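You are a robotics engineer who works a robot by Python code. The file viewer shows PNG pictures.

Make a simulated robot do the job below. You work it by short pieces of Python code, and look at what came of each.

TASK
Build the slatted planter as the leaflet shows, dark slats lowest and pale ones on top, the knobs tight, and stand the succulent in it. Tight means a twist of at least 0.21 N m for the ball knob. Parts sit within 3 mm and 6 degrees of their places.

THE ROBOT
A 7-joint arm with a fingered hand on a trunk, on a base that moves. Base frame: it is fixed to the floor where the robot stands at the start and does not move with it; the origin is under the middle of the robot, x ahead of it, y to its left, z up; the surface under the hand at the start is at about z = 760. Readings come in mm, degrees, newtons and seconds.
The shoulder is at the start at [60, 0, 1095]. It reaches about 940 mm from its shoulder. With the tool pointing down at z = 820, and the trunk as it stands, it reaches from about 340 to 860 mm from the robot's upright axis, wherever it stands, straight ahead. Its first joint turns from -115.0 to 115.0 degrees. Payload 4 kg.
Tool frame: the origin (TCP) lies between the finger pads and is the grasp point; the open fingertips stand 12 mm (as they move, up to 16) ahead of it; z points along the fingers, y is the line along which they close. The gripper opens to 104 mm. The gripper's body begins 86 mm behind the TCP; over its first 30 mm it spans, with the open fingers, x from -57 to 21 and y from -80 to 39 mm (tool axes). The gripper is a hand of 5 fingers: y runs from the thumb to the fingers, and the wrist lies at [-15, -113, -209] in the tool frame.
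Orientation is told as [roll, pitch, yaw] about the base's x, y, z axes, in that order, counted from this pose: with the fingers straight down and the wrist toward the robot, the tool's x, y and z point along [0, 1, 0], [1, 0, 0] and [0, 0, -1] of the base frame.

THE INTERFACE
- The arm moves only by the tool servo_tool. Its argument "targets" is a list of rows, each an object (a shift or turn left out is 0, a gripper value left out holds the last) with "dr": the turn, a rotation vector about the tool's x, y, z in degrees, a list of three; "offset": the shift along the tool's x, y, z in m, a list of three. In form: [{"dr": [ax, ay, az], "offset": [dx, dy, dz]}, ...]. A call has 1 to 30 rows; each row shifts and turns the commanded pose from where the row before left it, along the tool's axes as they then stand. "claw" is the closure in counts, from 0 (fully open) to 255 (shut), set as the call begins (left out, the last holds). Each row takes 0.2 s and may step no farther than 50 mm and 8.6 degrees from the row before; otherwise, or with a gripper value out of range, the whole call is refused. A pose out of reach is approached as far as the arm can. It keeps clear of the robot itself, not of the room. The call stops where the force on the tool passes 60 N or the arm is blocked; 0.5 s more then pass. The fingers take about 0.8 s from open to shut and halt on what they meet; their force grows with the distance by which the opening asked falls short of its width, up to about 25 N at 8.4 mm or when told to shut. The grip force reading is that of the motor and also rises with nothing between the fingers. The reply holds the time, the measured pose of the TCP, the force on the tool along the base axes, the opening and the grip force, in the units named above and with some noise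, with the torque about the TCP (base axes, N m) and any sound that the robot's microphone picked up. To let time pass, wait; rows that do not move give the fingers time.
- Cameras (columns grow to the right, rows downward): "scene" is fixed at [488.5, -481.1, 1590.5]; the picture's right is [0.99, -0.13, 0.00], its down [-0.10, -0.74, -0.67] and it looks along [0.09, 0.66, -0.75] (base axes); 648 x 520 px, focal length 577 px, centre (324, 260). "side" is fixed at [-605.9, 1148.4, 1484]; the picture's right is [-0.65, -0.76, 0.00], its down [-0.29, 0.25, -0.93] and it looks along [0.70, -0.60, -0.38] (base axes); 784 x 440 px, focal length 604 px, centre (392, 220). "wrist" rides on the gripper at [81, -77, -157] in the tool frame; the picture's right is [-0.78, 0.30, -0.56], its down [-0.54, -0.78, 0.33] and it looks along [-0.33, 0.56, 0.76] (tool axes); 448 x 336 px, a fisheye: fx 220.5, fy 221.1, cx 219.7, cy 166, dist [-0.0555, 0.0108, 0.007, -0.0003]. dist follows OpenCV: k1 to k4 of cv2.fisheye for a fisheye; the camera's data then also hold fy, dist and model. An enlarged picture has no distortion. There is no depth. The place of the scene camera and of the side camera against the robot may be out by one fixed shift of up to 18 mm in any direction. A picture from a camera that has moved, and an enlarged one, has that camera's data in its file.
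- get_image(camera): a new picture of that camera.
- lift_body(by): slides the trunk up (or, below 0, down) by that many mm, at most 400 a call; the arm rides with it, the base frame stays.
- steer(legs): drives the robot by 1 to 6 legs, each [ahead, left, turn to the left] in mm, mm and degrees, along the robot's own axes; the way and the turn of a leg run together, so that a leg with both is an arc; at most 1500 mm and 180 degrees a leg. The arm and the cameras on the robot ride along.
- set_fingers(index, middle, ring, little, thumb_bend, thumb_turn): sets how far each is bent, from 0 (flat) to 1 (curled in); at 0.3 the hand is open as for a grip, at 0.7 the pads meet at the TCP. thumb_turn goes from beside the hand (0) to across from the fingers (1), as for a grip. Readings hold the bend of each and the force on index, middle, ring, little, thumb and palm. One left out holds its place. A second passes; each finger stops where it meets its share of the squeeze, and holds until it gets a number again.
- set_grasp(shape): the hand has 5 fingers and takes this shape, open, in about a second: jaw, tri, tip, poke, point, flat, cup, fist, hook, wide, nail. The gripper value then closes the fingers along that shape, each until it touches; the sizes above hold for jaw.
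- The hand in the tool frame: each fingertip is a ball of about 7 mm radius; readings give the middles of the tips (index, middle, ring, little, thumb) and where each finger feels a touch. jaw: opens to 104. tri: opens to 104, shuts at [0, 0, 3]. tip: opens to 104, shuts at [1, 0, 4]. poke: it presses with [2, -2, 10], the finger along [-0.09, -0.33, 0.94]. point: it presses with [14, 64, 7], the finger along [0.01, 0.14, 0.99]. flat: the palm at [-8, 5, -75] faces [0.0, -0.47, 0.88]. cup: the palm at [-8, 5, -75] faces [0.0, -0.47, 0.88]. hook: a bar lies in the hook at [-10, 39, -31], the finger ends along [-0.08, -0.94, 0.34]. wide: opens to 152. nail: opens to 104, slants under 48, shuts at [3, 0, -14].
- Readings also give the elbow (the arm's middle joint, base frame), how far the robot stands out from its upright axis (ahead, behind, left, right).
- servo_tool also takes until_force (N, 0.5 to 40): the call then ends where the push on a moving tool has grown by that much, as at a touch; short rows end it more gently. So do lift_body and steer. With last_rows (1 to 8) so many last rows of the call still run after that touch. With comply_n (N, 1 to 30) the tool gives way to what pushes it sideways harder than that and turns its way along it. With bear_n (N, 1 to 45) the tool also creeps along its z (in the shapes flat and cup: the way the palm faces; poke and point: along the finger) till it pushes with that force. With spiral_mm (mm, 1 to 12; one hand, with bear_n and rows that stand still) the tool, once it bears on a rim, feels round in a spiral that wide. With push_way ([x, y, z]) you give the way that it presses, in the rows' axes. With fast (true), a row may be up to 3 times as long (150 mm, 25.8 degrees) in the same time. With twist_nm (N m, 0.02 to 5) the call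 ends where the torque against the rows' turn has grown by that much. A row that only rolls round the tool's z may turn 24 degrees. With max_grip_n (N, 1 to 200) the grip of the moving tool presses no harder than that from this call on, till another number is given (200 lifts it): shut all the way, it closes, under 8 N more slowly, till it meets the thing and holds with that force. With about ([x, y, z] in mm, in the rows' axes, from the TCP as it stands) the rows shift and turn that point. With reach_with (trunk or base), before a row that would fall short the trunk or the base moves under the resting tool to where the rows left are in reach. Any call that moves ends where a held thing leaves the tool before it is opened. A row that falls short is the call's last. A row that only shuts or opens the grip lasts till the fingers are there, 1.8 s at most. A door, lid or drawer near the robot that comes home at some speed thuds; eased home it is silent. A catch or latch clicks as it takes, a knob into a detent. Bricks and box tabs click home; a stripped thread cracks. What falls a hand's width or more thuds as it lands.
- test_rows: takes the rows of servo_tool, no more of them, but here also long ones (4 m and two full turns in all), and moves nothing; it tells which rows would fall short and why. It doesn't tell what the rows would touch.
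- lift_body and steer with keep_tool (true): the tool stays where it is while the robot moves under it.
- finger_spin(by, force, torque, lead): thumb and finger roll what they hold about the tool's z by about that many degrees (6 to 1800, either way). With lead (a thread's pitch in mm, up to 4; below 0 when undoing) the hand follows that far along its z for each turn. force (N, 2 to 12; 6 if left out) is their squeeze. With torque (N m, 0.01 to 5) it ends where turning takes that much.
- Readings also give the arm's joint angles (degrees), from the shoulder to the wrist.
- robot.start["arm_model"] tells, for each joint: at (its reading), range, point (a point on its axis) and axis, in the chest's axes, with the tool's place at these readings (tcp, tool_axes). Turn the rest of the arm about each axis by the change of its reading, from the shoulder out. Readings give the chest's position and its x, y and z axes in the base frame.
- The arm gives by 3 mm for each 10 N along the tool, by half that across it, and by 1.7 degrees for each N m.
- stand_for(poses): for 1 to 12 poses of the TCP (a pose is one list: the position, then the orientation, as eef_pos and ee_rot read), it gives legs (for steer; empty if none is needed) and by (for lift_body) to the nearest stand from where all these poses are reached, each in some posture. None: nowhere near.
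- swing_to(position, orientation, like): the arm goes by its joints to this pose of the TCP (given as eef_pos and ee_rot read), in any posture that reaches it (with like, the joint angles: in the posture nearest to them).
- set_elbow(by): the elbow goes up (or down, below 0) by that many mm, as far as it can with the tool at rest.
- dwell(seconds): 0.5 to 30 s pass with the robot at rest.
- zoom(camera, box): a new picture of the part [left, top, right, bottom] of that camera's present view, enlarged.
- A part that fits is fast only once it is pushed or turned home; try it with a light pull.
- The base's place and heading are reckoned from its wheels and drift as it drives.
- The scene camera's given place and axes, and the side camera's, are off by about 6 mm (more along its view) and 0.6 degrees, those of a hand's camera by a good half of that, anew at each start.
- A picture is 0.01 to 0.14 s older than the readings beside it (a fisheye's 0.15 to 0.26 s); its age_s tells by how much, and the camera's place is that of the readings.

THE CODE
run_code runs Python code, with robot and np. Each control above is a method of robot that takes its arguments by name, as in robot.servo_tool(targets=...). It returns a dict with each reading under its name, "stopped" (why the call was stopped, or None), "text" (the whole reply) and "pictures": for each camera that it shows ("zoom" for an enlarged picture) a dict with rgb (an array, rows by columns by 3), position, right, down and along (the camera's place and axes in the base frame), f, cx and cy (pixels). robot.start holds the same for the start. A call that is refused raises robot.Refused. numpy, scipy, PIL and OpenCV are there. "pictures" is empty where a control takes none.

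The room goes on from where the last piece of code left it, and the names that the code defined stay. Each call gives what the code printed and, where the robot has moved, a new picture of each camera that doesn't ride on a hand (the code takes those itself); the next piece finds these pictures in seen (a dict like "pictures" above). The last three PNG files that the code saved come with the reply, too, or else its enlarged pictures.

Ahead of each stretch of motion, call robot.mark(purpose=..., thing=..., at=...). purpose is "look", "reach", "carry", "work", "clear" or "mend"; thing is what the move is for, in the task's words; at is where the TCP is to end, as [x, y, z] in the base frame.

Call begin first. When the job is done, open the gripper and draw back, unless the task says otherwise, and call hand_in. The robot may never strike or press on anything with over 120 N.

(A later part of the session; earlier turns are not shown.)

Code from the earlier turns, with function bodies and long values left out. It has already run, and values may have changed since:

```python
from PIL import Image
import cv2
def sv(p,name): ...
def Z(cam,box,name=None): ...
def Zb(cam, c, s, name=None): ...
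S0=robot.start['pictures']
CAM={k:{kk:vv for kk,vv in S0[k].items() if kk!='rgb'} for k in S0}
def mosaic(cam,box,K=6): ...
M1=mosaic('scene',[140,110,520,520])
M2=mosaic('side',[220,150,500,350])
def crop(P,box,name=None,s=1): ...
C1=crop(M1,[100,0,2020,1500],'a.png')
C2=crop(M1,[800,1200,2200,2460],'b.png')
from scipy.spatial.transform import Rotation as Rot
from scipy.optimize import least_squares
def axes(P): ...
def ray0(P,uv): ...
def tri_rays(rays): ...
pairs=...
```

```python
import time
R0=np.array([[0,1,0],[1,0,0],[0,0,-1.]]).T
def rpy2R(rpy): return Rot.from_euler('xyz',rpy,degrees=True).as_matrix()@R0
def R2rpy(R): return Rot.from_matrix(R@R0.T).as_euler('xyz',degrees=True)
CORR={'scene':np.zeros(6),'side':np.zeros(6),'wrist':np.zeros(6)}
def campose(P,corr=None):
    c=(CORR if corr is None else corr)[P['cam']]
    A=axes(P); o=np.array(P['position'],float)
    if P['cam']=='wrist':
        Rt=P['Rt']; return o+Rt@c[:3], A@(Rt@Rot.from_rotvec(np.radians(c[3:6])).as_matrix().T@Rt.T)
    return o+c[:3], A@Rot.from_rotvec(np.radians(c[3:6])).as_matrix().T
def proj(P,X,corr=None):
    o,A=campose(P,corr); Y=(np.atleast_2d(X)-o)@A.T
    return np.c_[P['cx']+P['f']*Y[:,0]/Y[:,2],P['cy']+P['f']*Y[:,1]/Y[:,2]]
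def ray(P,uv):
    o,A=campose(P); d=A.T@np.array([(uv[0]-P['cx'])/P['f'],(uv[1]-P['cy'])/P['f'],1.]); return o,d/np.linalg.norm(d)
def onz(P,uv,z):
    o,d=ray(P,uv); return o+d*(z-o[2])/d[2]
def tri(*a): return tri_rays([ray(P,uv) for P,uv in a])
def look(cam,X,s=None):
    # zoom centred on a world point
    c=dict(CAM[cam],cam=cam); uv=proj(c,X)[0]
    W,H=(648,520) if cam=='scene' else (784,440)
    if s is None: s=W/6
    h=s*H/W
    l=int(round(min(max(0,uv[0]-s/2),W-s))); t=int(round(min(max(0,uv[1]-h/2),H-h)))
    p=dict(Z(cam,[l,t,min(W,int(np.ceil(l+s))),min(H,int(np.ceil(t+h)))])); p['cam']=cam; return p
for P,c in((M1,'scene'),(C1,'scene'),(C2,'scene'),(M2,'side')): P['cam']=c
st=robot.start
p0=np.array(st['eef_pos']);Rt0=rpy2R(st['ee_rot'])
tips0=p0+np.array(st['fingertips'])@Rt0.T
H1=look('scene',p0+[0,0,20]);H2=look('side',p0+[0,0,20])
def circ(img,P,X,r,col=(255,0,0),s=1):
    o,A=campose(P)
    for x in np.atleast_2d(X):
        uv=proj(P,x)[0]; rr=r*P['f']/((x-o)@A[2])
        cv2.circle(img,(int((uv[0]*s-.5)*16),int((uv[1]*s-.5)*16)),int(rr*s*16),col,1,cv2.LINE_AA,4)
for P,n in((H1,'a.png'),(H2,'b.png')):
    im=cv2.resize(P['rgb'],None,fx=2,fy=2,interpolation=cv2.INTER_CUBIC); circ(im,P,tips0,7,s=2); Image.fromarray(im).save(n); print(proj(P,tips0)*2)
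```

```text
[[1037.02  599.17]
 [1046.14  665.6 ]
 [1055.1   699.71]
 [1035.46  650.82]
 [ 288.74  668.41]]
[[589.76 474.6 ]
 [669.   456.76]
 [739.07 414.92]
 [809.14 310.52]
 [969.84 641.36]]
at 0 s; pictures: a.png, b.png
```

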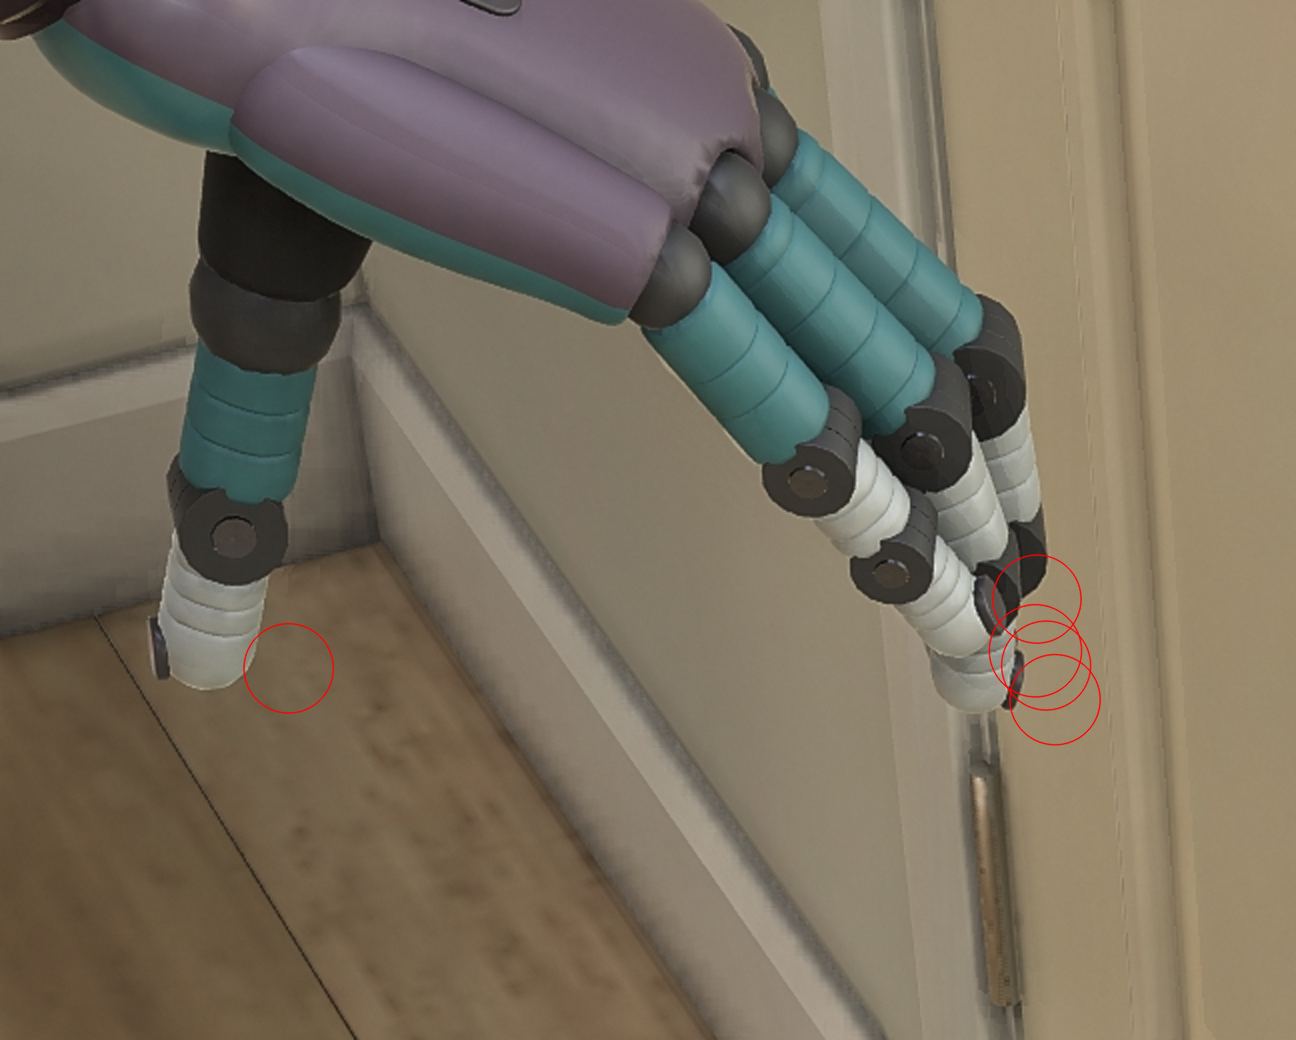

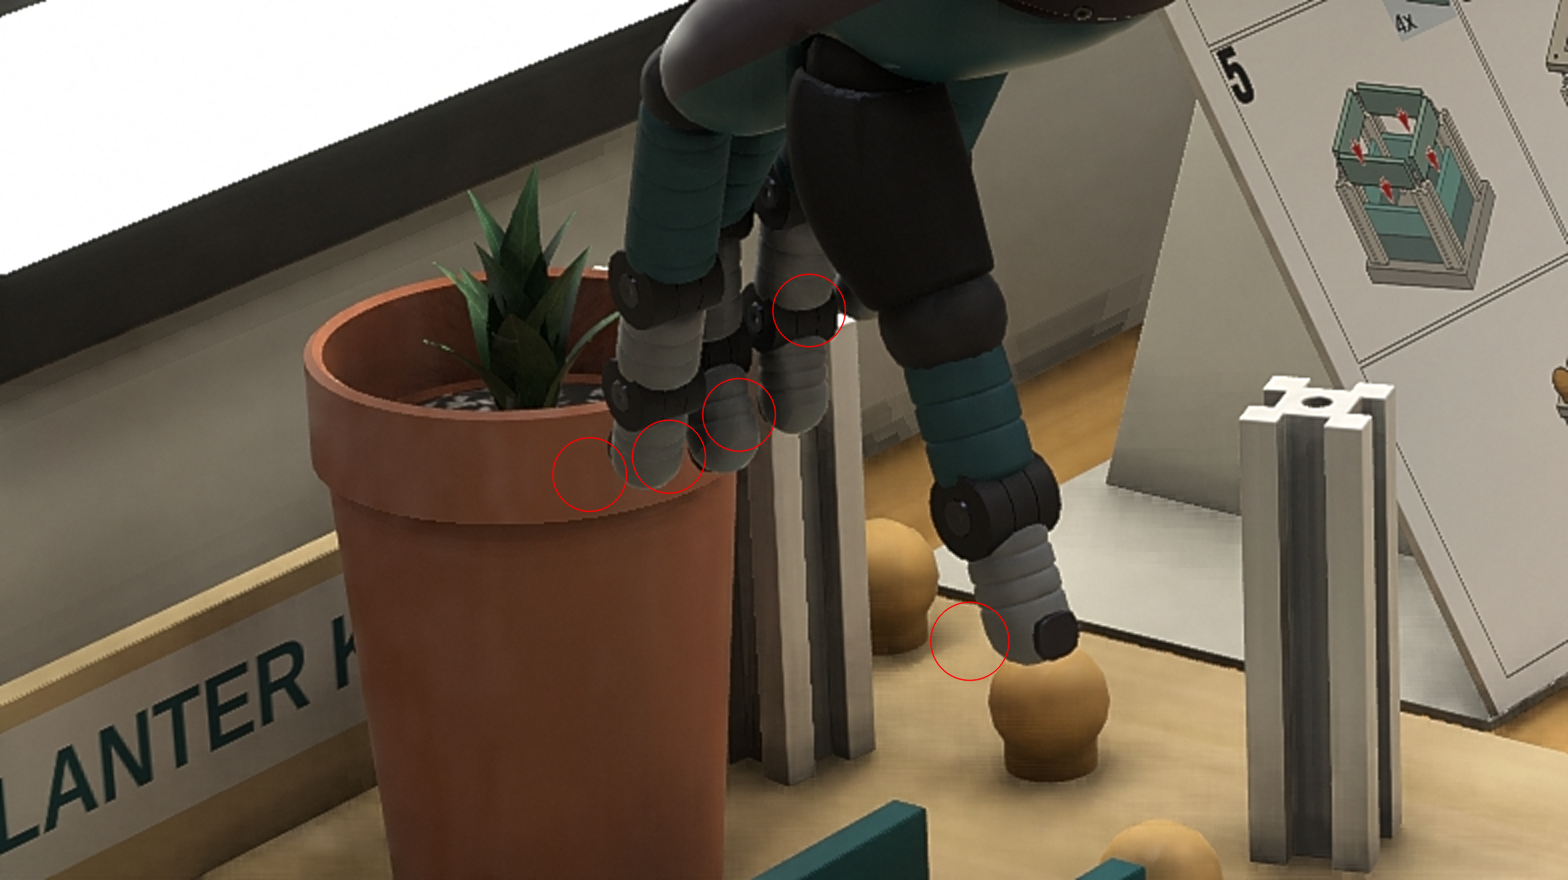

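```python
from scipy.ndimage import map_coordinates, gaussian_filter
def Rz(a): return Rot.from_euler('z',a,degrees=True).as_matrix()
def seg(a,b,n,m=0.08):
    a=np.array(a,float);b=np.array(b,float); t=np.linspace(m,1-m,n)[:,None]
    d=(b-a)/np.linalg.norm(b-a); return np.c_[a+(b-a)*t,np.tile(d,(n,1))]
def poly(pts,ns,m=0.08):
    return [seg(pts[i],pts[(i+1)%len(pts)],ns[i%len(ns)],m) for i in range(len(pts))]
def rect(cx,cy,z,a,b,ns,m=0.08): return poly([(cx-a/2,cy-b/2,z),(cx+a/2,cy-b/2,z),(cx+a/2,cy+b/2,z),(cx-a/2,cy+b/2,z)],ns,m)
def ring(cx,cy,z,r,n):
    t=np.arange(n)*2*np.pi/n; return np.c_[cx+r*np.cos(t),cy+r*np.sin(t),np.full(n,z),-np.sin(t),np.cos(t),0*t]
SG=[(-1,1),(1,1),(1,-1),(-1,-1)]   # A,B,C,D in the plate's frame
def geom(kind,D,bottom=True):
    E=[];B=[]
    if kind=='slat':   # origin: middle of the top face; x along it
        L,T,H=D['sL'],D['sT'],D['sH']
        E+=rect(0,0,0,L,T,[24,4],0.15)
        if bottom:E+=rect(0,0,-H,L,T,[24,4],0.15)
        E+=[seg((i*L/2,j*T/2,0),(i*L/2,j*T/2,-H),10,0.12) for i,j in SG]
        B=[[-L/2,-T/2,-H,L/2,T/2,0]]
    if kind=='post':   # origin: middle of the top face
        W,g,d,H=D['pW']/2,D['pg']/2,D['pd'],D['pH']
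        q=[(-W,-W),(-g,-W),(-g,-W+d),(g,-W+d),(g,-W)]
        pts=[]
        for k in range(4):
            R=Rz(90*k)[:2,:2]; pts+=[R@np.array(p) for p in q]
        E+=poly([(p[0],p[1],0) for p in pts],[4,2,4,2,4],0.25)
        if bottom:E+=poly([(p[0],p[1],-H) for p in pts],[4,2,4,2,4],0.25)
        E+=[seg((p[0],p[1],0),(p[0],p[1],-H),20,0.04) for i,p in enumerate(pts) if i%5 in(0,1,4)]
        E+=[ring(0,0,0,D['pr'],16)]
        B=[[-W+d,-W+d,-H,W-d,W-d,0]]+[[min(i*g,i*W),min(j*g,j*W),-H,max(i*g,i*W),max(j*g,j*W),0] for i,j in SG]
    if kind=='frame':  # origin: centre; z normal
        S,w,T,P=D['fS'],D['fw'],D['fT'],D['P']
        for z in(-T/2,T/2):
            E+=rect(0,0,z,S,S,[30],0.04)+rect(0,0,z,w,w,[20],0.05)+[ring(i*P/2,j*P/2,z,D['fr'],16) for i,j in SG]
        E+=[seg((i*S/2,j*S/2,-T/2),(i*S/2,j*S/2,T/2),4,.2) for i,j in SG]
        B=[[-S/2,-S/2,-T/2,S/2,-w/2,T/2],[-S/2,w/2,-T/2,S/2,S/2,T/2],[-S/2,-S/2,-T/2,-w/2,S/2,T/2],[w/2,-S/2,-T/2,S/2,S/2,T/2]]
    if kind=='base':   # origin: middle of the top face
        S,P,k,T=D['bS'],D['P'],D['bk'],D['bT']
        E+=rect(0,0,0,S,S,[30],0.04)+[seg((i*S/2,j*S/2,0),(i*S/2,j*S/2,-T),5,.15) for i,j in SG]
        for i,j in SG:E+=rect(i*P/2,j*P/2,0,k,k,[8],0.12)
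        B=[[-S/2,-S/2,-T,S/2,S/2,0]]+[[i*P/2-3.5,j*P/2-3.5,0,i*P/2+3.5,j*P/2+3.5,D['rH']] for i,j in SG]
    if kind=='tray':   # origin: near corner on the top face
        E+=[seg((0,0,0),(0,D['tV'],0),60,.03),seg((0,0,0),(370,0,0),60,.03),seg((0,D['tV'],0),(420,D['tV'],0),60,.03)]
    return np.vstack(E),np.array(B,float).reshape(-1,6)
def toworld(E,R,t): return E[:,:3]@R.T+t,E[:,3:]@R.T
def visible(X,o,occ,eps=0.25):
    vis=np.ones(len(X),bool)
    for R,t,B in occ:
        Xl=(X-t)@R; ol=(o-t)@R; d=ol-Xl; d[np.abs(d)<1e-9]=1e-9
        for b in B:
            t0=(b[:3]+eps-Xl)/d; t1=(b[3:]-eps-Xl)/d
            lo=np.minimum(t0,t1).max(1); hi=np.maximum(t0,t1).min(1)
            vis&=~((hi>np.maximum(lo,0))&(lo<1))
    return vis
def measure(P,X,T,r,thr=2.0):
    if 'g' not in P: P['g']=[gaussian_filter(P['rgb'][...,c].astype(np.float32),0.8) for c in range(3)]
    uv=proj(P,X); t=proj(P,X+T*0.5)-uv; t/=np.linalg.norm(t,axis=1)[:,None]+1e-12; n=np.c_[-t[:,1],t[:,0]]
    s=np.arange(-r-1,r+1.01,0.5); H,W=P['rgb'].shape[:2]
    prof=np.zeros((len(X),len(s),3))
    for a in(-2,-1,0,1,2):
        q=uv[:,None]+n[:,None]*s[None,:,None]+t[:,None]*a-0.5
        for c in range(3): prof[...,c]+=map_coordinates(P['g'][c],[q[...,1],q[...,0]],order=1,mode='nearest')/5
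    g=np.linalg.norm(prof[:,2:]-prof[:,:-2],axis=2)/1.73; ss=s[1:-1]
    pk=np.zeros_like(g,bool); pk[:,1:-1]=(g[:,1:-1]>=g[:,2:])&(g[:,1:-1]>g[:,:-2])
    sc=np.where(pk,np.sqrt(g)*np.exp(-0.5*(ss/(r*0.9))**2),0); k=sc.argmax(1).clip(1,len(ss)-2); i=np.arange(len(X))
    a,b,c=g[i,k-1],g[i,k],g[i,k+1]; off=ss[k]+0.5*(0.5*(a-c)/np.minimum(a-2*b+c,-1e-6)).clip(-1,1)
    ok=(sc[i,k]>0)&(b>thr)&(uv[:,0]>r+2)&(uv[:,0]<W-r-2)&(uv[:,1]>r+2)&(uv[:,1]<H-r-2)
    return uv+n*off[:,None],n,ok,np.minimum(1,b/10)**.5
def draw(P,objs,D,name=None,s=1,occ=None,col=(255,0,0)):
    im=P['rgb'].copy() if s==1 else cv2.resize(P['rgb'],None,fx=s,fy=s,interpolation=cv2.INTER_CUBIC)
    oc=[(R,t,geom(k,D)[1]) for k,R,t in objs]+(occ or [])
    for k,R,t in objs:
        X,T=toworld(geom(k,D)[0],R,t); v=visible(X,campose(P)[0],oc)
        for u in proj(P,X[v])*s-.5: cv2.circle(im,(int(u[0]*16),int(u[1]*16)),14,col,-1,cv2.LINE_AA,4)
    if name: Image.fromarray(im).save(name)
    return im
# step 1: points only, for a first camera correction
tipobs=[(H1,4,(208,640)),(H1,2,(972,671)),(H1,3,(955,617)),(H2,4,(1028,620)),(H2,0,(648,452)),(H2,1,(727,437)),(H2,2,(795,399))]
keys=list(pairs)
X0=np.array([tri((pairs[k][0],pairs[k][1]),(M2,pairs[k][2]))[0] for k in keys])
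grp=[[k for k in keys if k.startswith('rod')],['frBL','frFL','frBR','frFR'],['k1','k2','k3'],['s0a','s0b','s5a','s5b','t0a','t5a','t5b']]
def campri(c1,c2,sh): return np.r_[(c1[:3]-sh)/4,c1[3:]/.4,(c2[:3]-sh)/4,c2[3:]/.4,sh/10]
def res(p):
    c={'scene':p[:6],'side':p[6:12]}; X=p[15:].reshape(-1,3); r=[campri(p[:6],p[6:12],p[12:15])]
    for i,k in enumerate(keys):
        r+=[(proj(pairs[k][0],X[i],c)[0]-pairs[k][1])/2,(proj(M2,X[i],c)[0]-pairs[k][2])/2]
    for P,i,uv in tipobs: r.append((proj(P,tips0[i],c)[0]-np.array(uv)/2)/2)
    for g in grp:
        z=X[[keys.index(k) for k in g],2]; r.append((z-z.mean())/.4)
    return np.concatenate(r)
s=least_squares(res,np.r_[np.zeros(15),X0.ravel()],loss='soft_l1')
CORR['scene']=s.x[:6];CORR['side']=s.x[6:12];print(s.x[:15],s.cost)
PT=dict(zip(keys,s.x[15:].reshape(-1,3)))
for k in keys: print(k,PT[k],np.round(tri((pairs[k][0],pairs[k][1]),(M2,pairs[k][2]))[1][0]*2,2))
for P,i,uv in tipobs: print(proj(P,tips0[i])[0]-np.array(uv)/2)
```

```text
[ 8.05 -0.43 -3.99 -0.1   0.01 -0.23  6.74  2.34 -7.14 -0.34  0.12  0.38  6.92  0.87 -5.12] 6.0557798874483755
rodA [566.47 -74.94 914.41] 0.08
rodB [700.28 -35.33 914.45] 0.48
rodC [ 740.11 -169.46  914.43] 0.09
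rodD [ 606.08 -209.15  914.51] 0.28
baseA [537.09 -58.71 782.38] 0.26
baseC [ 768.86 -186.53  784.58] 0.17
frBL [409.01 144.9  945.55] 0.23
frFL [412.96 134.29 945.64] 0.12
frBR [574.56 201.69 945.54] 0.68
frFR [578.28 191.36 945.63] 0.25
post1 [673.73 215.26 883.99] 0.39
k1 [724.85 497.62 787.78] 0.29
k2 [649.73 281.5  787.65] 0.83
k3 [755.34 239.48 787.5 ] 0.09
s0a [304.89 477.8  805.91] 0.35
s0b [344.27 364.14 805.84] 1.0
s5a [597.54 577.44 805.98] 0.14
s5b [636.21 464.09 805.93] 0.56
t0a [353.5  336.44 805.98] 0.28
t5a [645.65 435.36 805.95] 0.32
t5b [684.59 322.22 805.86] 0.77
tray1 [419.56  48.06 769.43] 0.32
tray0 [271.97 481.26 769.72] 0.13
[-0.77 -0.52]
[ 1.93 -1.24]
[-0.13  0.99]
[0.43 1.36]
[-0.45  1.01]
[-0.24 -0.02]
[ 0.99 -1.65]
at 0 s; pictures: none, as the robot has not moved
```

```python
D=dict(sL=120,sT=10,sH=36,pW=30,pg=12,pd=6,pH=114,pr=4,fS=175,fw=105,fT=11.5,fr=4,P=139.8,bS=187,bk=33,bT=14,rH=131,tV=-457)
th=18.9; U=np.array([np.cos(np.radians(th)),np.sin(np.radians(th)),0]);V=np.array([-U[1],U[0],0])
# slat far-end top corners in the scene crop
far={'s0':((85,405),(111,399)),'s1':((256,354),(281,348)),'s2':((422,304),(447,298)),'s3':((584,257),(608,251)),'s4':((740,211),(765,204)),'s5':((893,164),(916,158)),
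     't0':((220,677),(246,671)),'t1':((402,618),(428,611)),'t2':((578,561),(604,554)),'t3':((751,506),(775,499)),'t4':((916,451),(941,444)),'t5':((1077,399),(1100,392))}
OB={}
for k,(a,b) in far.items():
    A_,B_=onz(C1,a,806),onz(C1,b,806); c=(A_+B_)/2-60*V; OB[k]=['slat',np.r_[c[:2],th+90]]; print(k,c,np.linalg.norm(A_-B_))
def postinit(P,cs):
    X=np.array([onz(P,c,884) for c in cs]); c=X.mean(0); d=X-c
    a=np.degrees(np.angle(np.sum((d[:,0]+1j*d[:,1])**4)))/4+45; print(c,a,np.linalg.norm(d,axis=1)*2**.5); return ['post',np.r_[c[:2],a]]
OB['p1']=postinit(C1,[(1218,676),(1286,624),(1362,672),(1294,725)])
OB['p2']=postinit(C1,[(1592,457),(1681,435),(1723,493),(1633,517)])
OB['p3']=postinit(C1,[(1704,418),(1773,385),(1840,437),(1771,472)])
OB['p0']=postinit(M2,[(1097,458),(1148,441),(1195,460),(1143,478)])
OB['frame']=['frame',np.array([493.7,168.1,th])]
OB['base']=['base',np.array([653.2,-122.2,16.5])]
OB['tray']=['tray',np.array([272,481.3,th])]
D.update(zt=769.6,zb=783)
def pose(k,q,D):
    if k=='slat': return Rz(q[2]),np.r_[q[:2],D['zt']+D['sH']]
    if k=='post': return Rz(q[2]),np.r_[q[:2],D['zt']+D['pH']]
    if k=='frame': return Rz(q[2])@Rot.from_euler('x',90,degrees=True).as_matrix(),np.r_[q[:2],D['zt']+D['fS']/2]
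    if k=='base': return Rz(q[2]),np.r_[q[:2],D['zb']]
    if k=='tray': return Rz(q[2]),np.r_[q[:2],D['zt']]
for n,uv in dict(pk1=(283,572),pk2=(395,527),pk3=(446,629),pk4=(333,677),c1=(240,557),c3=(1281,922)).items(): print(n,Rz(-16.5)@(onz(C2,uv,783)-[653.2,-122.2,783]))
objs=lambda OB,D:[(k,*pose(k,q,D)) for k,q in OB.values()]
draw(C1,objs(OB,D),D,'a.png');draw(M2,objs(OB,D),D,'b.png');
```

```text
s0 [328.85 422.11 806.  ] 9.028696383273
s1 [387.17 442.05 806.  ] 8.949221388796037
s2 [445.69 462.26 806.  ] 9.197972858035913
s3 [504.31 481.56 806.  ] 9.110021014158718
s4 [562.8  501.38 806.  ] 9.909863850644818
s5 [621.37 522.   806.  ] 9.271959664854661
t0 [376.95 280.47 806.  ] 8.385701808377549
t1 [435.34 300.43 806.  ] 8.742532294373195
t2 [493.66 320.11 806.  ] 9.004486997976135
t3 [552.46 339.61 806.  ] 8.651989077966485
t4 [610.95 360.03 806.  ] 9.229907769883733
t5 [669.21 379.78 806.  ] 8.865493322935524
[673.57 214.78 884.  ] 38.494227130596016 [29.44 29.36 29.47 29.24]
[800.78 284.64 884.  ] 11.850465654664497 [29.31 29.74 29.15 30.08]
[841.63 301.43 884.  ] 26.49902947727697 [29.55 29.24 29.44 29.54]
[449.53 191.13 884.  ] 1.2325905478865522 [29.28 28.71 29.54 29.16]
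pk1 [-85.18  85.22   0.  ]
pk2 [-53.88  85.     0.  ]
pk3 [-54.23  54.19   0.  ]
pk4 [-85.42  54.06   0.  ]
c1 [-93.47  93.52   0.  ]
c3 [ 93.33 -94.11   0.  ]
at 0 s; pictures: a.png, b.png
```

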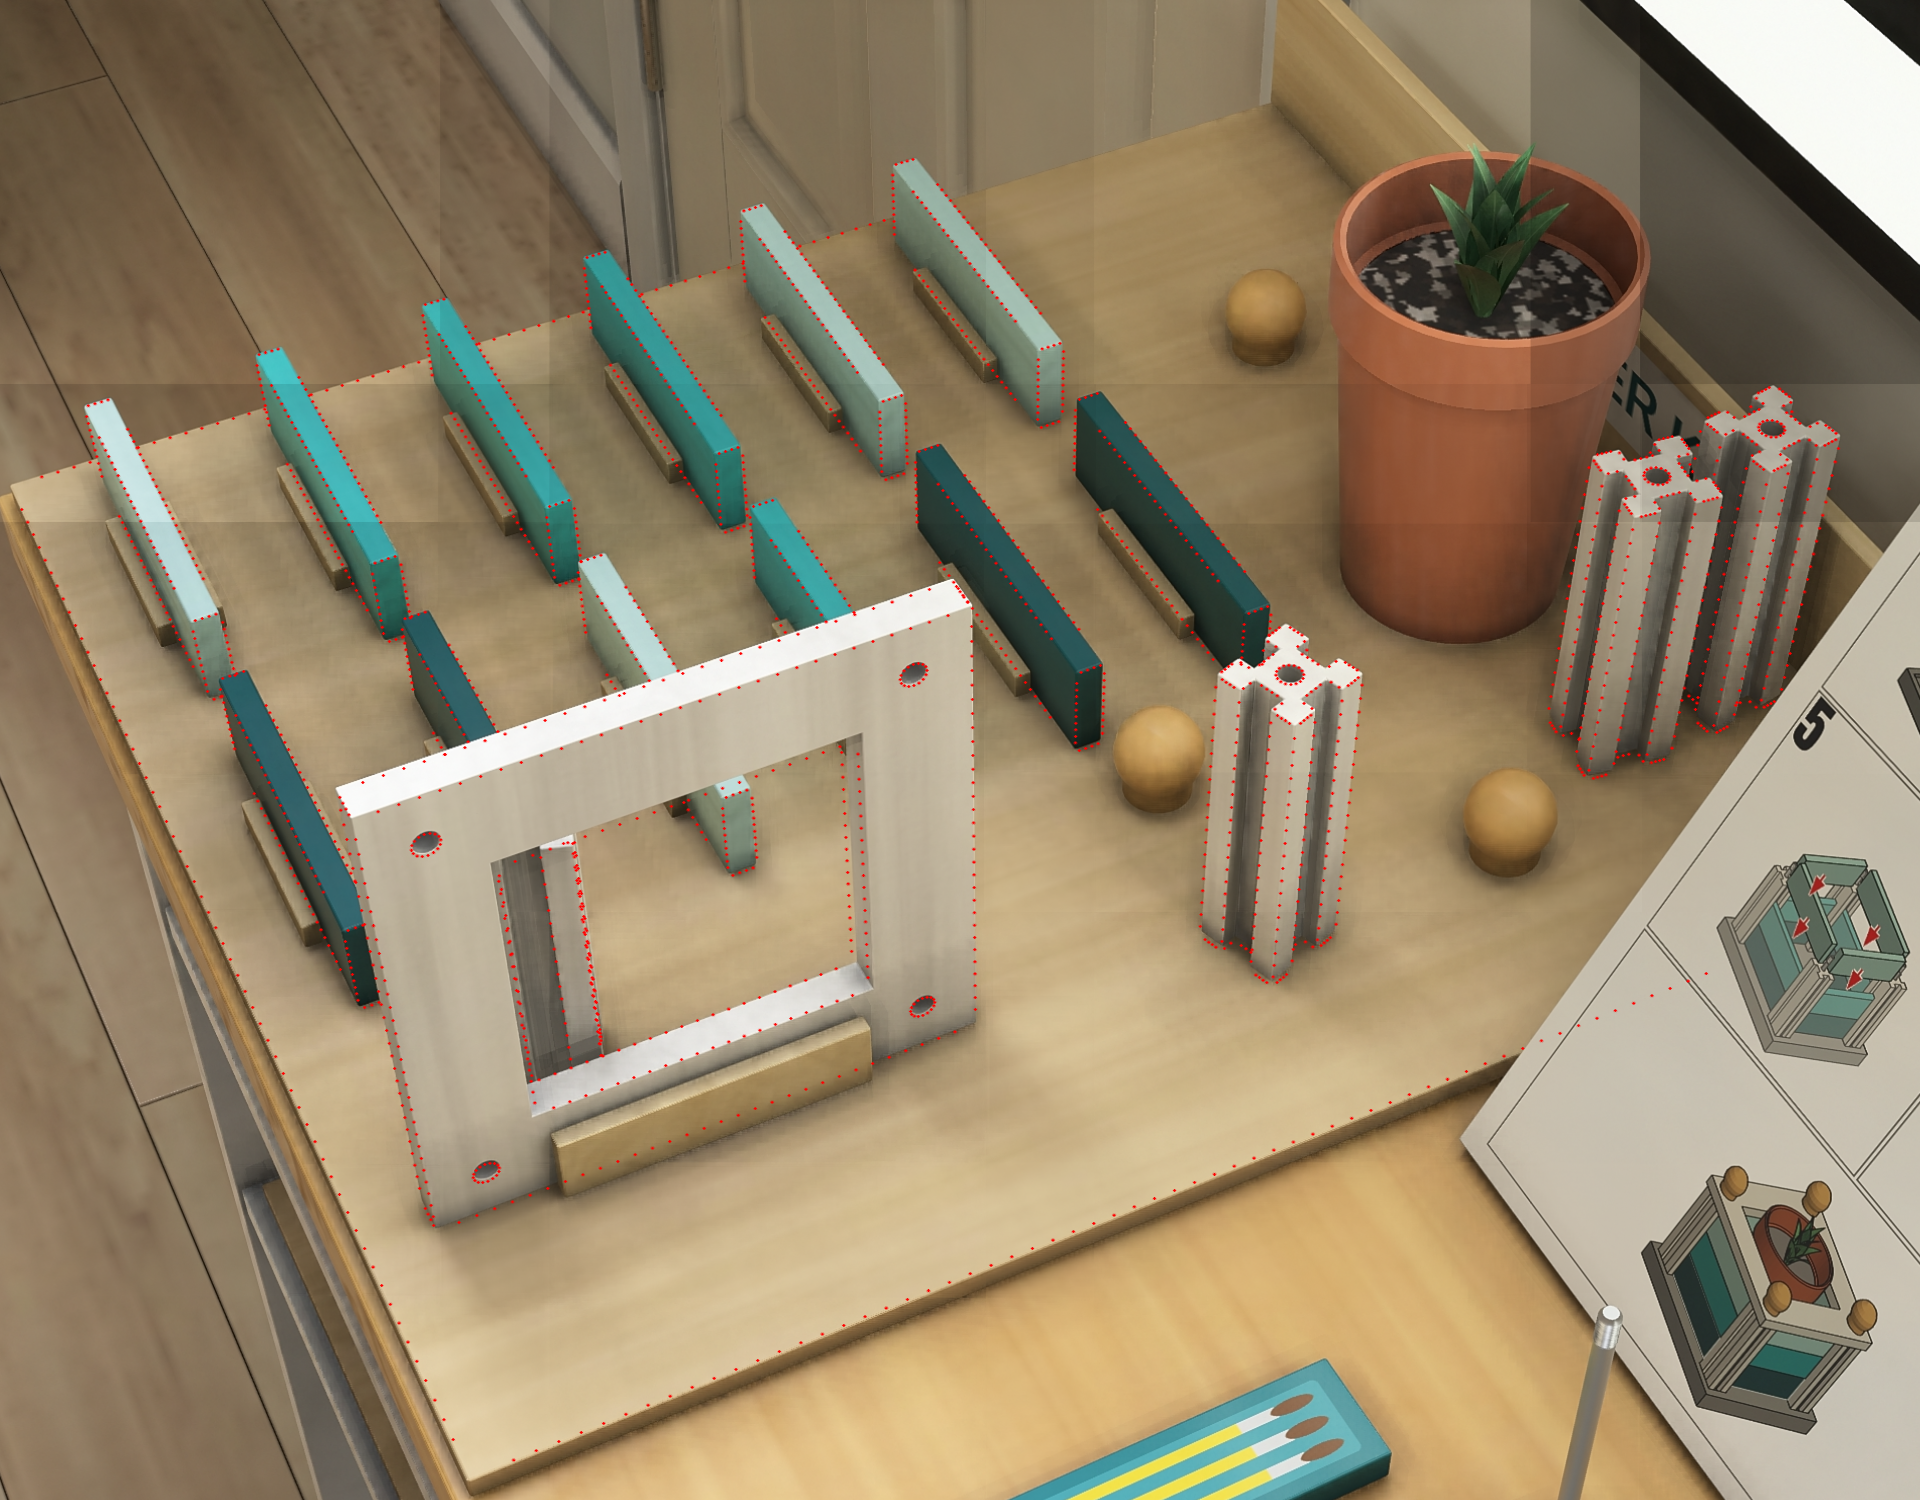

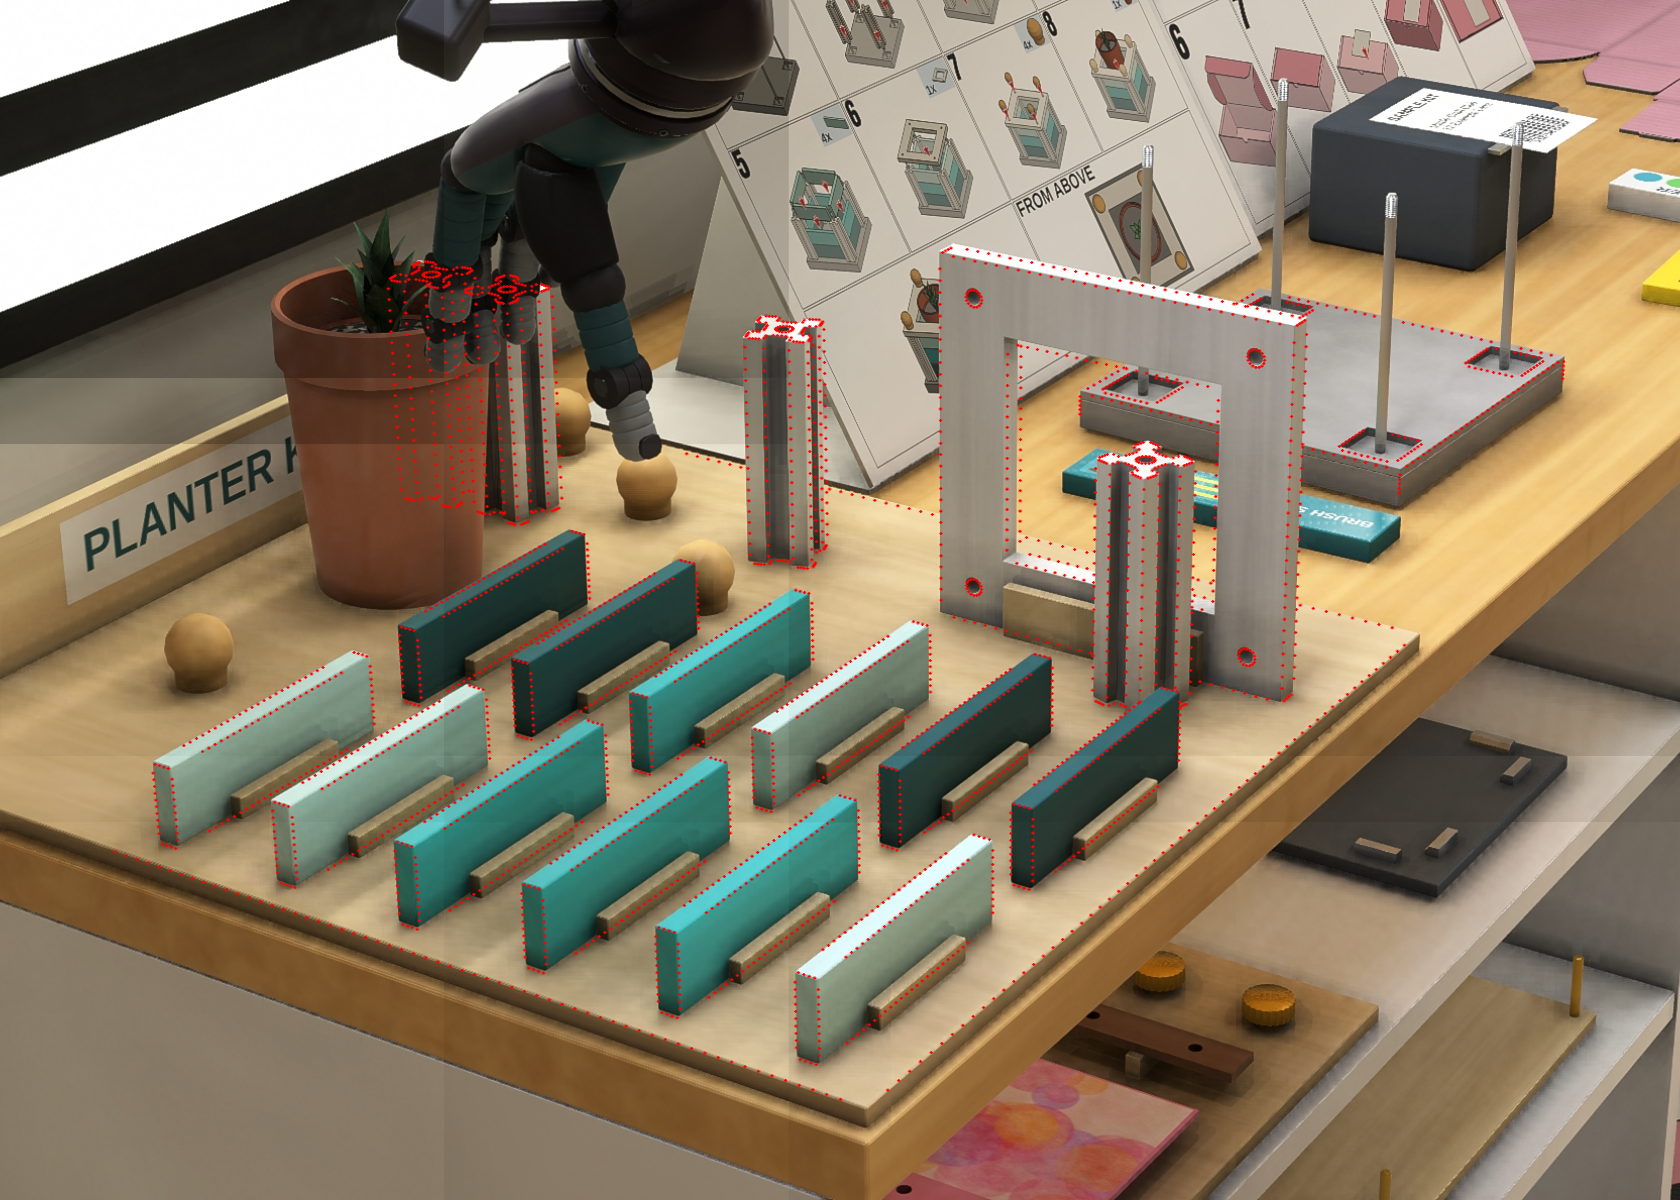

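```python
D.update(fw=110,bk=31.2,pW=29.4,sT=9.5,tV=-458.5,fr=3.7,pr=3.7)
def blob(P,uv,r=14,lo=225):
    x,y=int(uv[0]),int(uv[1]); a=P['rgb'][y-r:y+r,x-r:x+r].min(2).astype(float)
    n,lab=cv2.connectedComponents((a>lo).astype(np.uint8)); m=lab==lab[r,r]
    yy,xx=np.nonzero(m); return np.array([xx.mean()+x-r+.5,yy.mean()+y-r+.5]),m.sum()
rodobs=[]
for i,k in enumerate('ABCD'):
    uv,n=blob(C2,pairs['rod'+k][1]); print(uv,n); rodobs+=[(C2,i,uv,.7),(M2,i,np.array(pairs['rod'+k][2],float),1.5)]
def rods(OB,D):
    R,t=pose('base',OB['base'][1],D); return np.array([t+R@[i*D['P']/2,j*D['P']/2,D['rH']] for i,j in SG])
Dk=[k for k in D if k!='bT']; names=list(OB)
extra=[(np.eye(3),np.zeros(3),np.array([[715,335,770,800,420,905],[395,465,985,520,500,1100]],float))]
handobs=[(P,tips0[i],np.array(uv)/2,2.) for P,i,uv in tipobs]
def pack(): return np.r_[CORR['scene'],CORR['side'],SH,[D[k] for k in Dk],np.concatenate([OB[n][1] for n in names])]
def unpack(p):
    c={'scene':p[:6],'side':p[6:12]}; d=dict(D); d.update(zip(Dk,p[15:15+len(Dk)])); q=p[15+len(Dk):].reshape(-1,3)
    return c,d,{n:[OB[n][0],q[i]] for i,n in enumerate(names)}
def allpts(ob,d):
    G={k:geom(k,d)[0] for k in('slat','post','frame','base','tray')}
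    W=[toworld(G[k],*pose(k,q,d)) for k,q in ob.values()]
    return np.vstack([w[0] for w in W]),np.vstack([w[1] for w in W])
SH=s.x[12:15].copy(); MEAS=None
def bundle(r=None,more=None):
    global SH,MEAS,OB
    if r:
        X,T=allpts(OB,D); oc=[(R,t,geom(k,D)[1]) for k,R,t in objs(OB,D)]; MEAS=[]
        for P in(M1,M2):
            v=np.nonzero(visible(X,campose(P)[0],oc+(extra if P is M2 else [])))[0]
            q,n,ok,w=measure(P,X[v],T[v],r); MEAS.append((P,v[ok],q[ok],n[ok],w[ok]))
    def res(p):
        c,d,ob=unpack(p); X,_=allpts(ob,d); out=[campri(p[:6],p[6:12],p[12:15])]
        for P,v,q,n,w in MEAS:
            e=((proj(P,X[v],c)-q)*n).sum(1)/0.7; out.append(0.5*w*np.sign(e)*np.sqrt(np.log1p(e*e)))
        rr=rods(ob,d)
        for P,i,uv,sg in rodobs: out.append((proj(P,rr[i],c)[0]-uv)/sg)
        for P,x,uv,sg in handobs: out.append((proj(P,x,c)[0]-uv)/sg)
        if more: out.append(more(c,d))
        return np.concatenate(out)
    s=least_squares(res,pack(),max_nfev=12,x_scale='jac'); c,d,OB=unpack(s.x); CORR.update(c); D.update(d); SH=s.x[12:15]; return s
t=time.time()
for r in(5,3,2.5): s=bundle(r); print(s.cost,len(s.fun),time.time()-t)
print(CORR,SH);print({k:round(float(v),2) for k,v in D.items()})
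for n in OB: print(n,OB[n][1])
print(rods(OB,D)); print([ (proj(P,rods(OB,D)[i])[0]-uv).round(1).tolist() for P,i,uv,sg in rodobs])
```

```text
[371.62 323.66] 208
[911.18 112.77] 162
[1253.41  613.36] 200
[666.34 877.75] 290
272.23422895681364 5270 5.050641298294067
174.73073363682073 5166 9.586942195892334
164.18719480468548 5140 14.006422996520996
{'scene': array([ 9.18, -1.1 , -2.88, -0.12,  0.03, -0.19]), 'side': array([ 8.45,  2.34, -7.25, -0.41,  0.19,  0.37]), 'wrist': array([0., 0., 0., 0., 0., 0.])} [ 8.16  0.57 -4.69]
{'sL': 119.95, 'sT': 9.47, 'sH': 35.56, 'pW': 29.52, 'pg': 11.35, 'pd': 5.84, 'pH': 113.07, 'pr': 3.61, 'fS': 175.28, 'fw': 108.09, 'fT': 11.82, 'fr': 3.68, 'P': 139.69, 'bS': 187.32, 'bk': 31.38, 'bT': 14.0, 'rH': 131.49, 'tV': -459.09, 'zt': 770.43, 'zb': 784.01}
s0 [328.47 422.02 108.89]
s1 [387.05 441.92 108.87]
s2 [445.62 461.79 108.85]
s3 [504.2  481.65 108.86]
s4 [562.71 501.58 108.85]
s5 [621.24 521.4  108.86]
t0 [376.92 280.22 108.88]
t1 [435.41 300.14 108.89]
t2 [493.85 320.01 108.84]
t3 [552.44 339.99 108.84]
t4 [611.04 359.86 108.82]
t5 [669.63 379.72 108.88]
p1 [674.27 215.22  37.68]
p2 [801.48 284.7   10.86]
p3 [842.41 301.61  28.09]
p0 [450.33 190.34   1.29]
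frame [494.07 168.03  18.78]
base [ 653.84 -123.37   16.51]
tray [271.3  481.02  18.84]
[[ 567.03  -76.25  915.51]
 [ 700.97  -36.56  915.51]
 [ 740.65 -170.5   915.51]
 [ 606.72 -210.18  915.51]]
[[-0.2, 0.4], [1.4, -2.6], [-0.1, 0.5], [0.1, -3.0], [-0.2, 0.4], [0.6, -2.4], [-0.3, 0.2], [-0.2, -1.3]]
at 0 s; pictures: none, as the robot has not moved
```

```python
th=18.85; U=np.array([np.cos(np.radians(th)),np.sin(np.radians(th)),0]);V=np.array([-U[1],U[0],0]);EZ=np.array([0,0,1.])
uvz=lambda X:np.array([X@U,X@V,X[2]]); xyz=lambda u,v,z:u*U+v*V+z*EZ
def sphere_pts(P,c,r,a0=-125,a1=125,n=40):
    o,A=campose(P); d=c-o; L=np.linalg.norm(d); d/=L; e1=np.cross(d,EZ); e1/=np.linalg.norm(e1); e2=np.cross(e1,d)
    t=np.radians(np.linspace(a0,a1,n))[:,None]
    return c-d*r*r/L+r*np.sqrt(1-r*r/L/L)*(np.sin(t)*e1+np.cos(t)*e2),np.cos(t)*e1-np.sin(t)*e2
def fit_generic(fun,p0,Ps,rs=(6,3,2.5),pri=None,thr=2.0):
    p=np.array(p0,float)
    for r in rs:
        ms=[]
        for P in Ps:
            X,T=fun(P,p); q,n,ok,w=measure(P,X,T,r,thr); ms.append((P,q,n,ok,w))
        def res(p):
            out=[(((proj(P,fun(P,p)[0])-q)*n).sum(1)*w)[ok]/.7 for P,q,n,ok,w in ms]
            if pri is not None: out.append(pri(p))
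            return np.concatenate(out)
        s=least_squares(res,p,loss='cauchy'); p=s.x
    return p,len(s.fun),np.median(np.abs(s.fun))*.7
KN={}
for k in('k1','k2','k3'):
    p,n,e=fit_generic(lambda P,p:sphere_pts(P,p[:3],p[3]),np.r_[tri((C1,pairs[k][1]),(M2,pairs[k][2]))[0],14.5],[M1,M2]); KN[k]=p; print(k,p,n,e,uvz(p[:3]))
k4=onz(M2,(560,418),KN['k1'][2]); print('k4',k4,uvz(k4)); 
def ringw(P,p):
    E=ring(p[0],p[1],p[2],p[3],80); return E[:,:3],E[:,3:]
c=tri((C1,(1490,249)),(M2,(382,300)))[0]; print(c)
potp,n,e=fit_generic(ringw,np.r_[c,47],[M1,M2],rs=(8,4,3)); print('pot',potp,n,e,uvz(potp[:3]))
def onvert(P,uv,xy):
    o,d=ray(P,uv); t=((xy-o[:2])@d[:2])/(d[:2]@d[:2]); return o+t*d
print('plant top',onvert(M2,(386,213),potp[:2]),'pot base front',onz(C1,(1460,643),770.4)-potp[:3],'band',tri((C1,(1490,409)),(M2,(382,392))))
S1=dict(S0['scene'],cam='scene');S2=dict(S0['side'],cam='side')
for n,a,b in[('leaf TL',(502,162),None),('leaf BL',(401,299),None),('leaf BR',(565,518),None)]:
    print(n,uvz(onz(S1,a,764)))
print('leafBL',uvz(tri((C1,(1461,1140)),(M2,(868,484)))[0]))
print('back board',uvz(onz(C1,(1272,103),770.4)))
for n in OB: print(n,uvz(np.r_[OB[n][1][:2],0])[:2])
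im=M1['rgb'].copy(); circ(im,M1,[KN[k][:3] for k in KN]+[k4],14.5)
for u in proj(M1,ringw(M1,potp)[0]): cv2.circle(im,(int(u[0]),int(u[1])),1,(0,255,255),-1)
Image.fromarray(im[100:1000,1100:2100]).save('a.png')
Z('side',[170,0,480,260],'b.png');
```

```text
k1 [724.73 496.94 787.51  14.72] 78 0.23400603948534615 [846.42 236.13 787.51]
k2 [649.88 281.13 787.41  14.71] 74 0.19684330789007962 [705.85  56.08 787.41]
k3 [755.52 238.75 787.27  14.69] 70 0.19439620489391166 [792.14 -18.16 787.27]
k4 [848.42 227.37 787.51] [876.38 -58.95 787.51]
[766.79 371.29 907.38]
pot [766.93 370.88 908.22  45.83] 140 0.3120300195844211 [845.62 103.2  908.22]
plant top [765.08 367.67 948.92] pot base front [  -4.61  -36.7  -137.82] band (array([774.58, 364.98, 853.58]), [np.float64(6.837260950662486), np.float64(6.837260950662571)])
leaf TL [1132.13  125.34  764.  ]
leaf BL [ 724.23 -106.45  764.  ]
leaf BR [ 726.26 -529.74  764.  ]
leafBL [ 721.83 -108.68  766.96]
back board [923.82 366.64 770.4 ]
s0 [447.2  293.26]
s1 [509.07 293.17]
s2 [570.92 293.04]
s3 [632.77 292.91]
s4 [694.59 292.87]
s5 [756.38 292.72]
t0 [447.24 143.42]
t1 [509.03 143.37]
t2 [570.76 143.29]
t3 [632.66 143.27]
t4 [694.54 143.14]
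t5 [756.41 143.  ]
p1 [707.64 -14.17]
p2 [850.48  10.48]
p3 [894.68  13.26]
p0 [487.67  34.63]
frame [521.86  -0.61]
base [ 578.92 -328.01]
tray [412.16 367.57]
at 0 s; pictures: a.png, b.png
```

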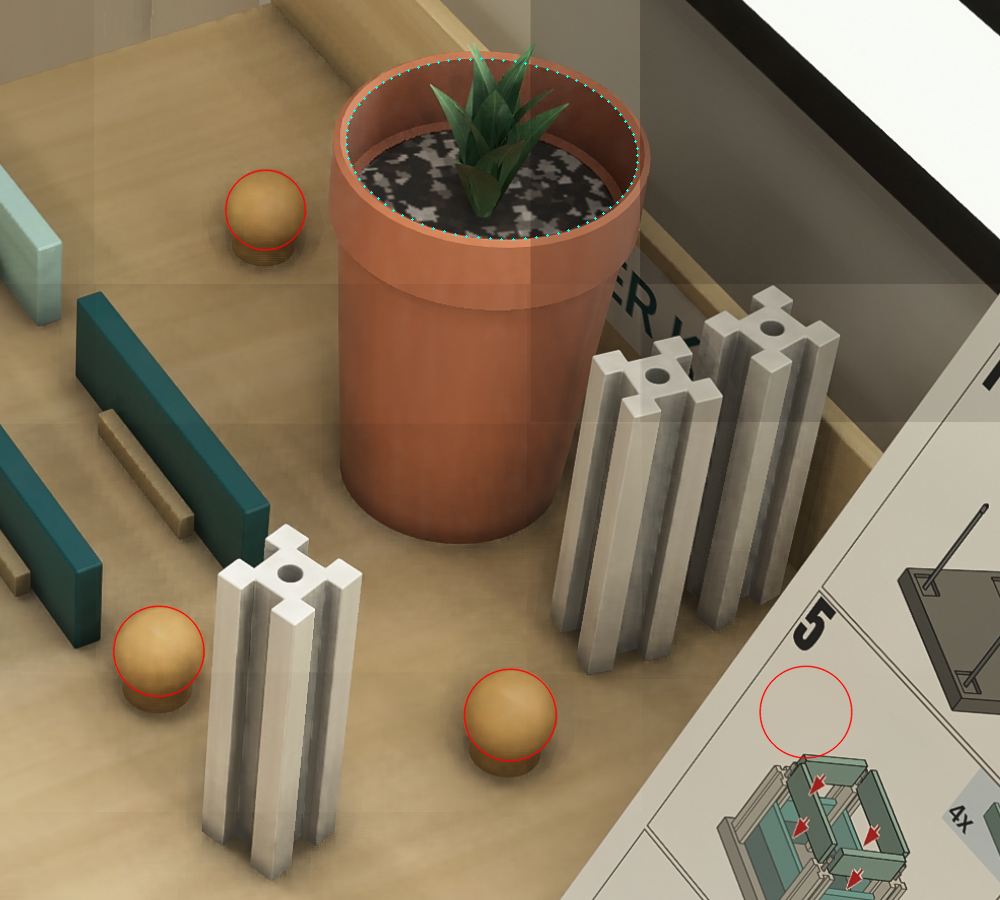

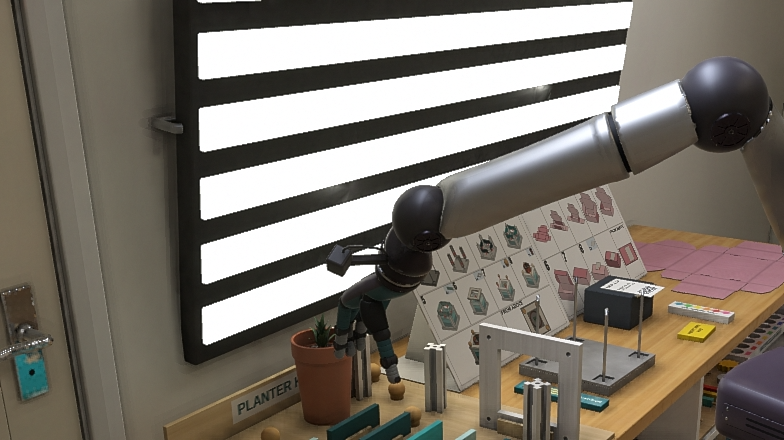

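```python
def onv(P,uv,v):
    o,d=ray(P,uv); return o+d*(v-o@V)/(d@V)
def onu(P,uv,u):
    o,d=ray(P,uv); return o+d*(u-o@U)/(d@U)
print('leaf top',uvz(onv(S1,(502,162),-107.5)))
for a,b in[((409.5,66),(211.5,204)),((409.5,47),(211,189))]:
    X,e=tri((S1,a),(S2,b)); print('panel',uvz(X),e)
print('table edge',uvz(onz(C1,(0,500),764)),uvz(onz(C2,(188,1258),764)))
for uv in[(22,445),(48,424),(133,416),(168,448),(200,482)]: print('base',onz(S1,uv,230),onz(S1,uv,200))
def Rtool(psi,tilt_y=0,tilt_x=0):
    # psi: heading of the tool's y in the table frame
    return Rz(th+psi)@R0@Rot.from_euler('yx',[tilt_y,tilt_x],degrees=True).as_matrix()
def PO(p,R): return [float(x) for x in np.r_[p,R2rpy(R)]]
for n,ps in dict(p2=[PO(xyz(850.5,10.5,871),Rtool(-98))],p3=[PO(xyz(894.7,13.3,871),Rtool(9))],p0=[PO(xyz(487.7,34.6,871),Rtool(162.4))],k1=[PO(xyz(846,236,785),Rtool(0))]).items():
    r=robot.stand_for(poses=ps); print(n,r['text'])
a=Z('scene',[0,200,330,520],'a.png'); b=Z('side',[400,130,784,440],'b.png')
```

```text
leaf top [ 875.94 -107.5  1022.28]
panel [948.51 277.57 948.16] [np.float64(19.72906515621536), np.float64(19.72906515621557)]
panel [943.47 277.95 990.28] [np.float64(20.1073238305097), np.float64(20.10732383050999)]
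table edge [407.85 368.8  764.  ] [ 406.97 -373.12  764.  ]
base [-156.19  213.2   230.  ] [-170.64  228.57  200.  ]
base [-103.08  261.56  230.  ] [-116.35  278.    200.  ]
base [106.84 255.32 230.  ] [ 98.2  271.62 200.  ]
base [198.73 157.93 230.  ] [192.12 172.08 200.  ]
base [276.89  63.92 230.  ] [272.02  75.99 200.  ]
p2 legs: [[300.0, 825.0, 0.0]]
by: 0.0
p3 legs: [[75.0, 150.0, 0.0]]
by: 0.0
p0 legs: []
by: 0.0
k1 legs: [[75.0, 150.0, 0.0]]
by: -100.0
at 0 s; pictures: scene, side, a.png, b.png
```

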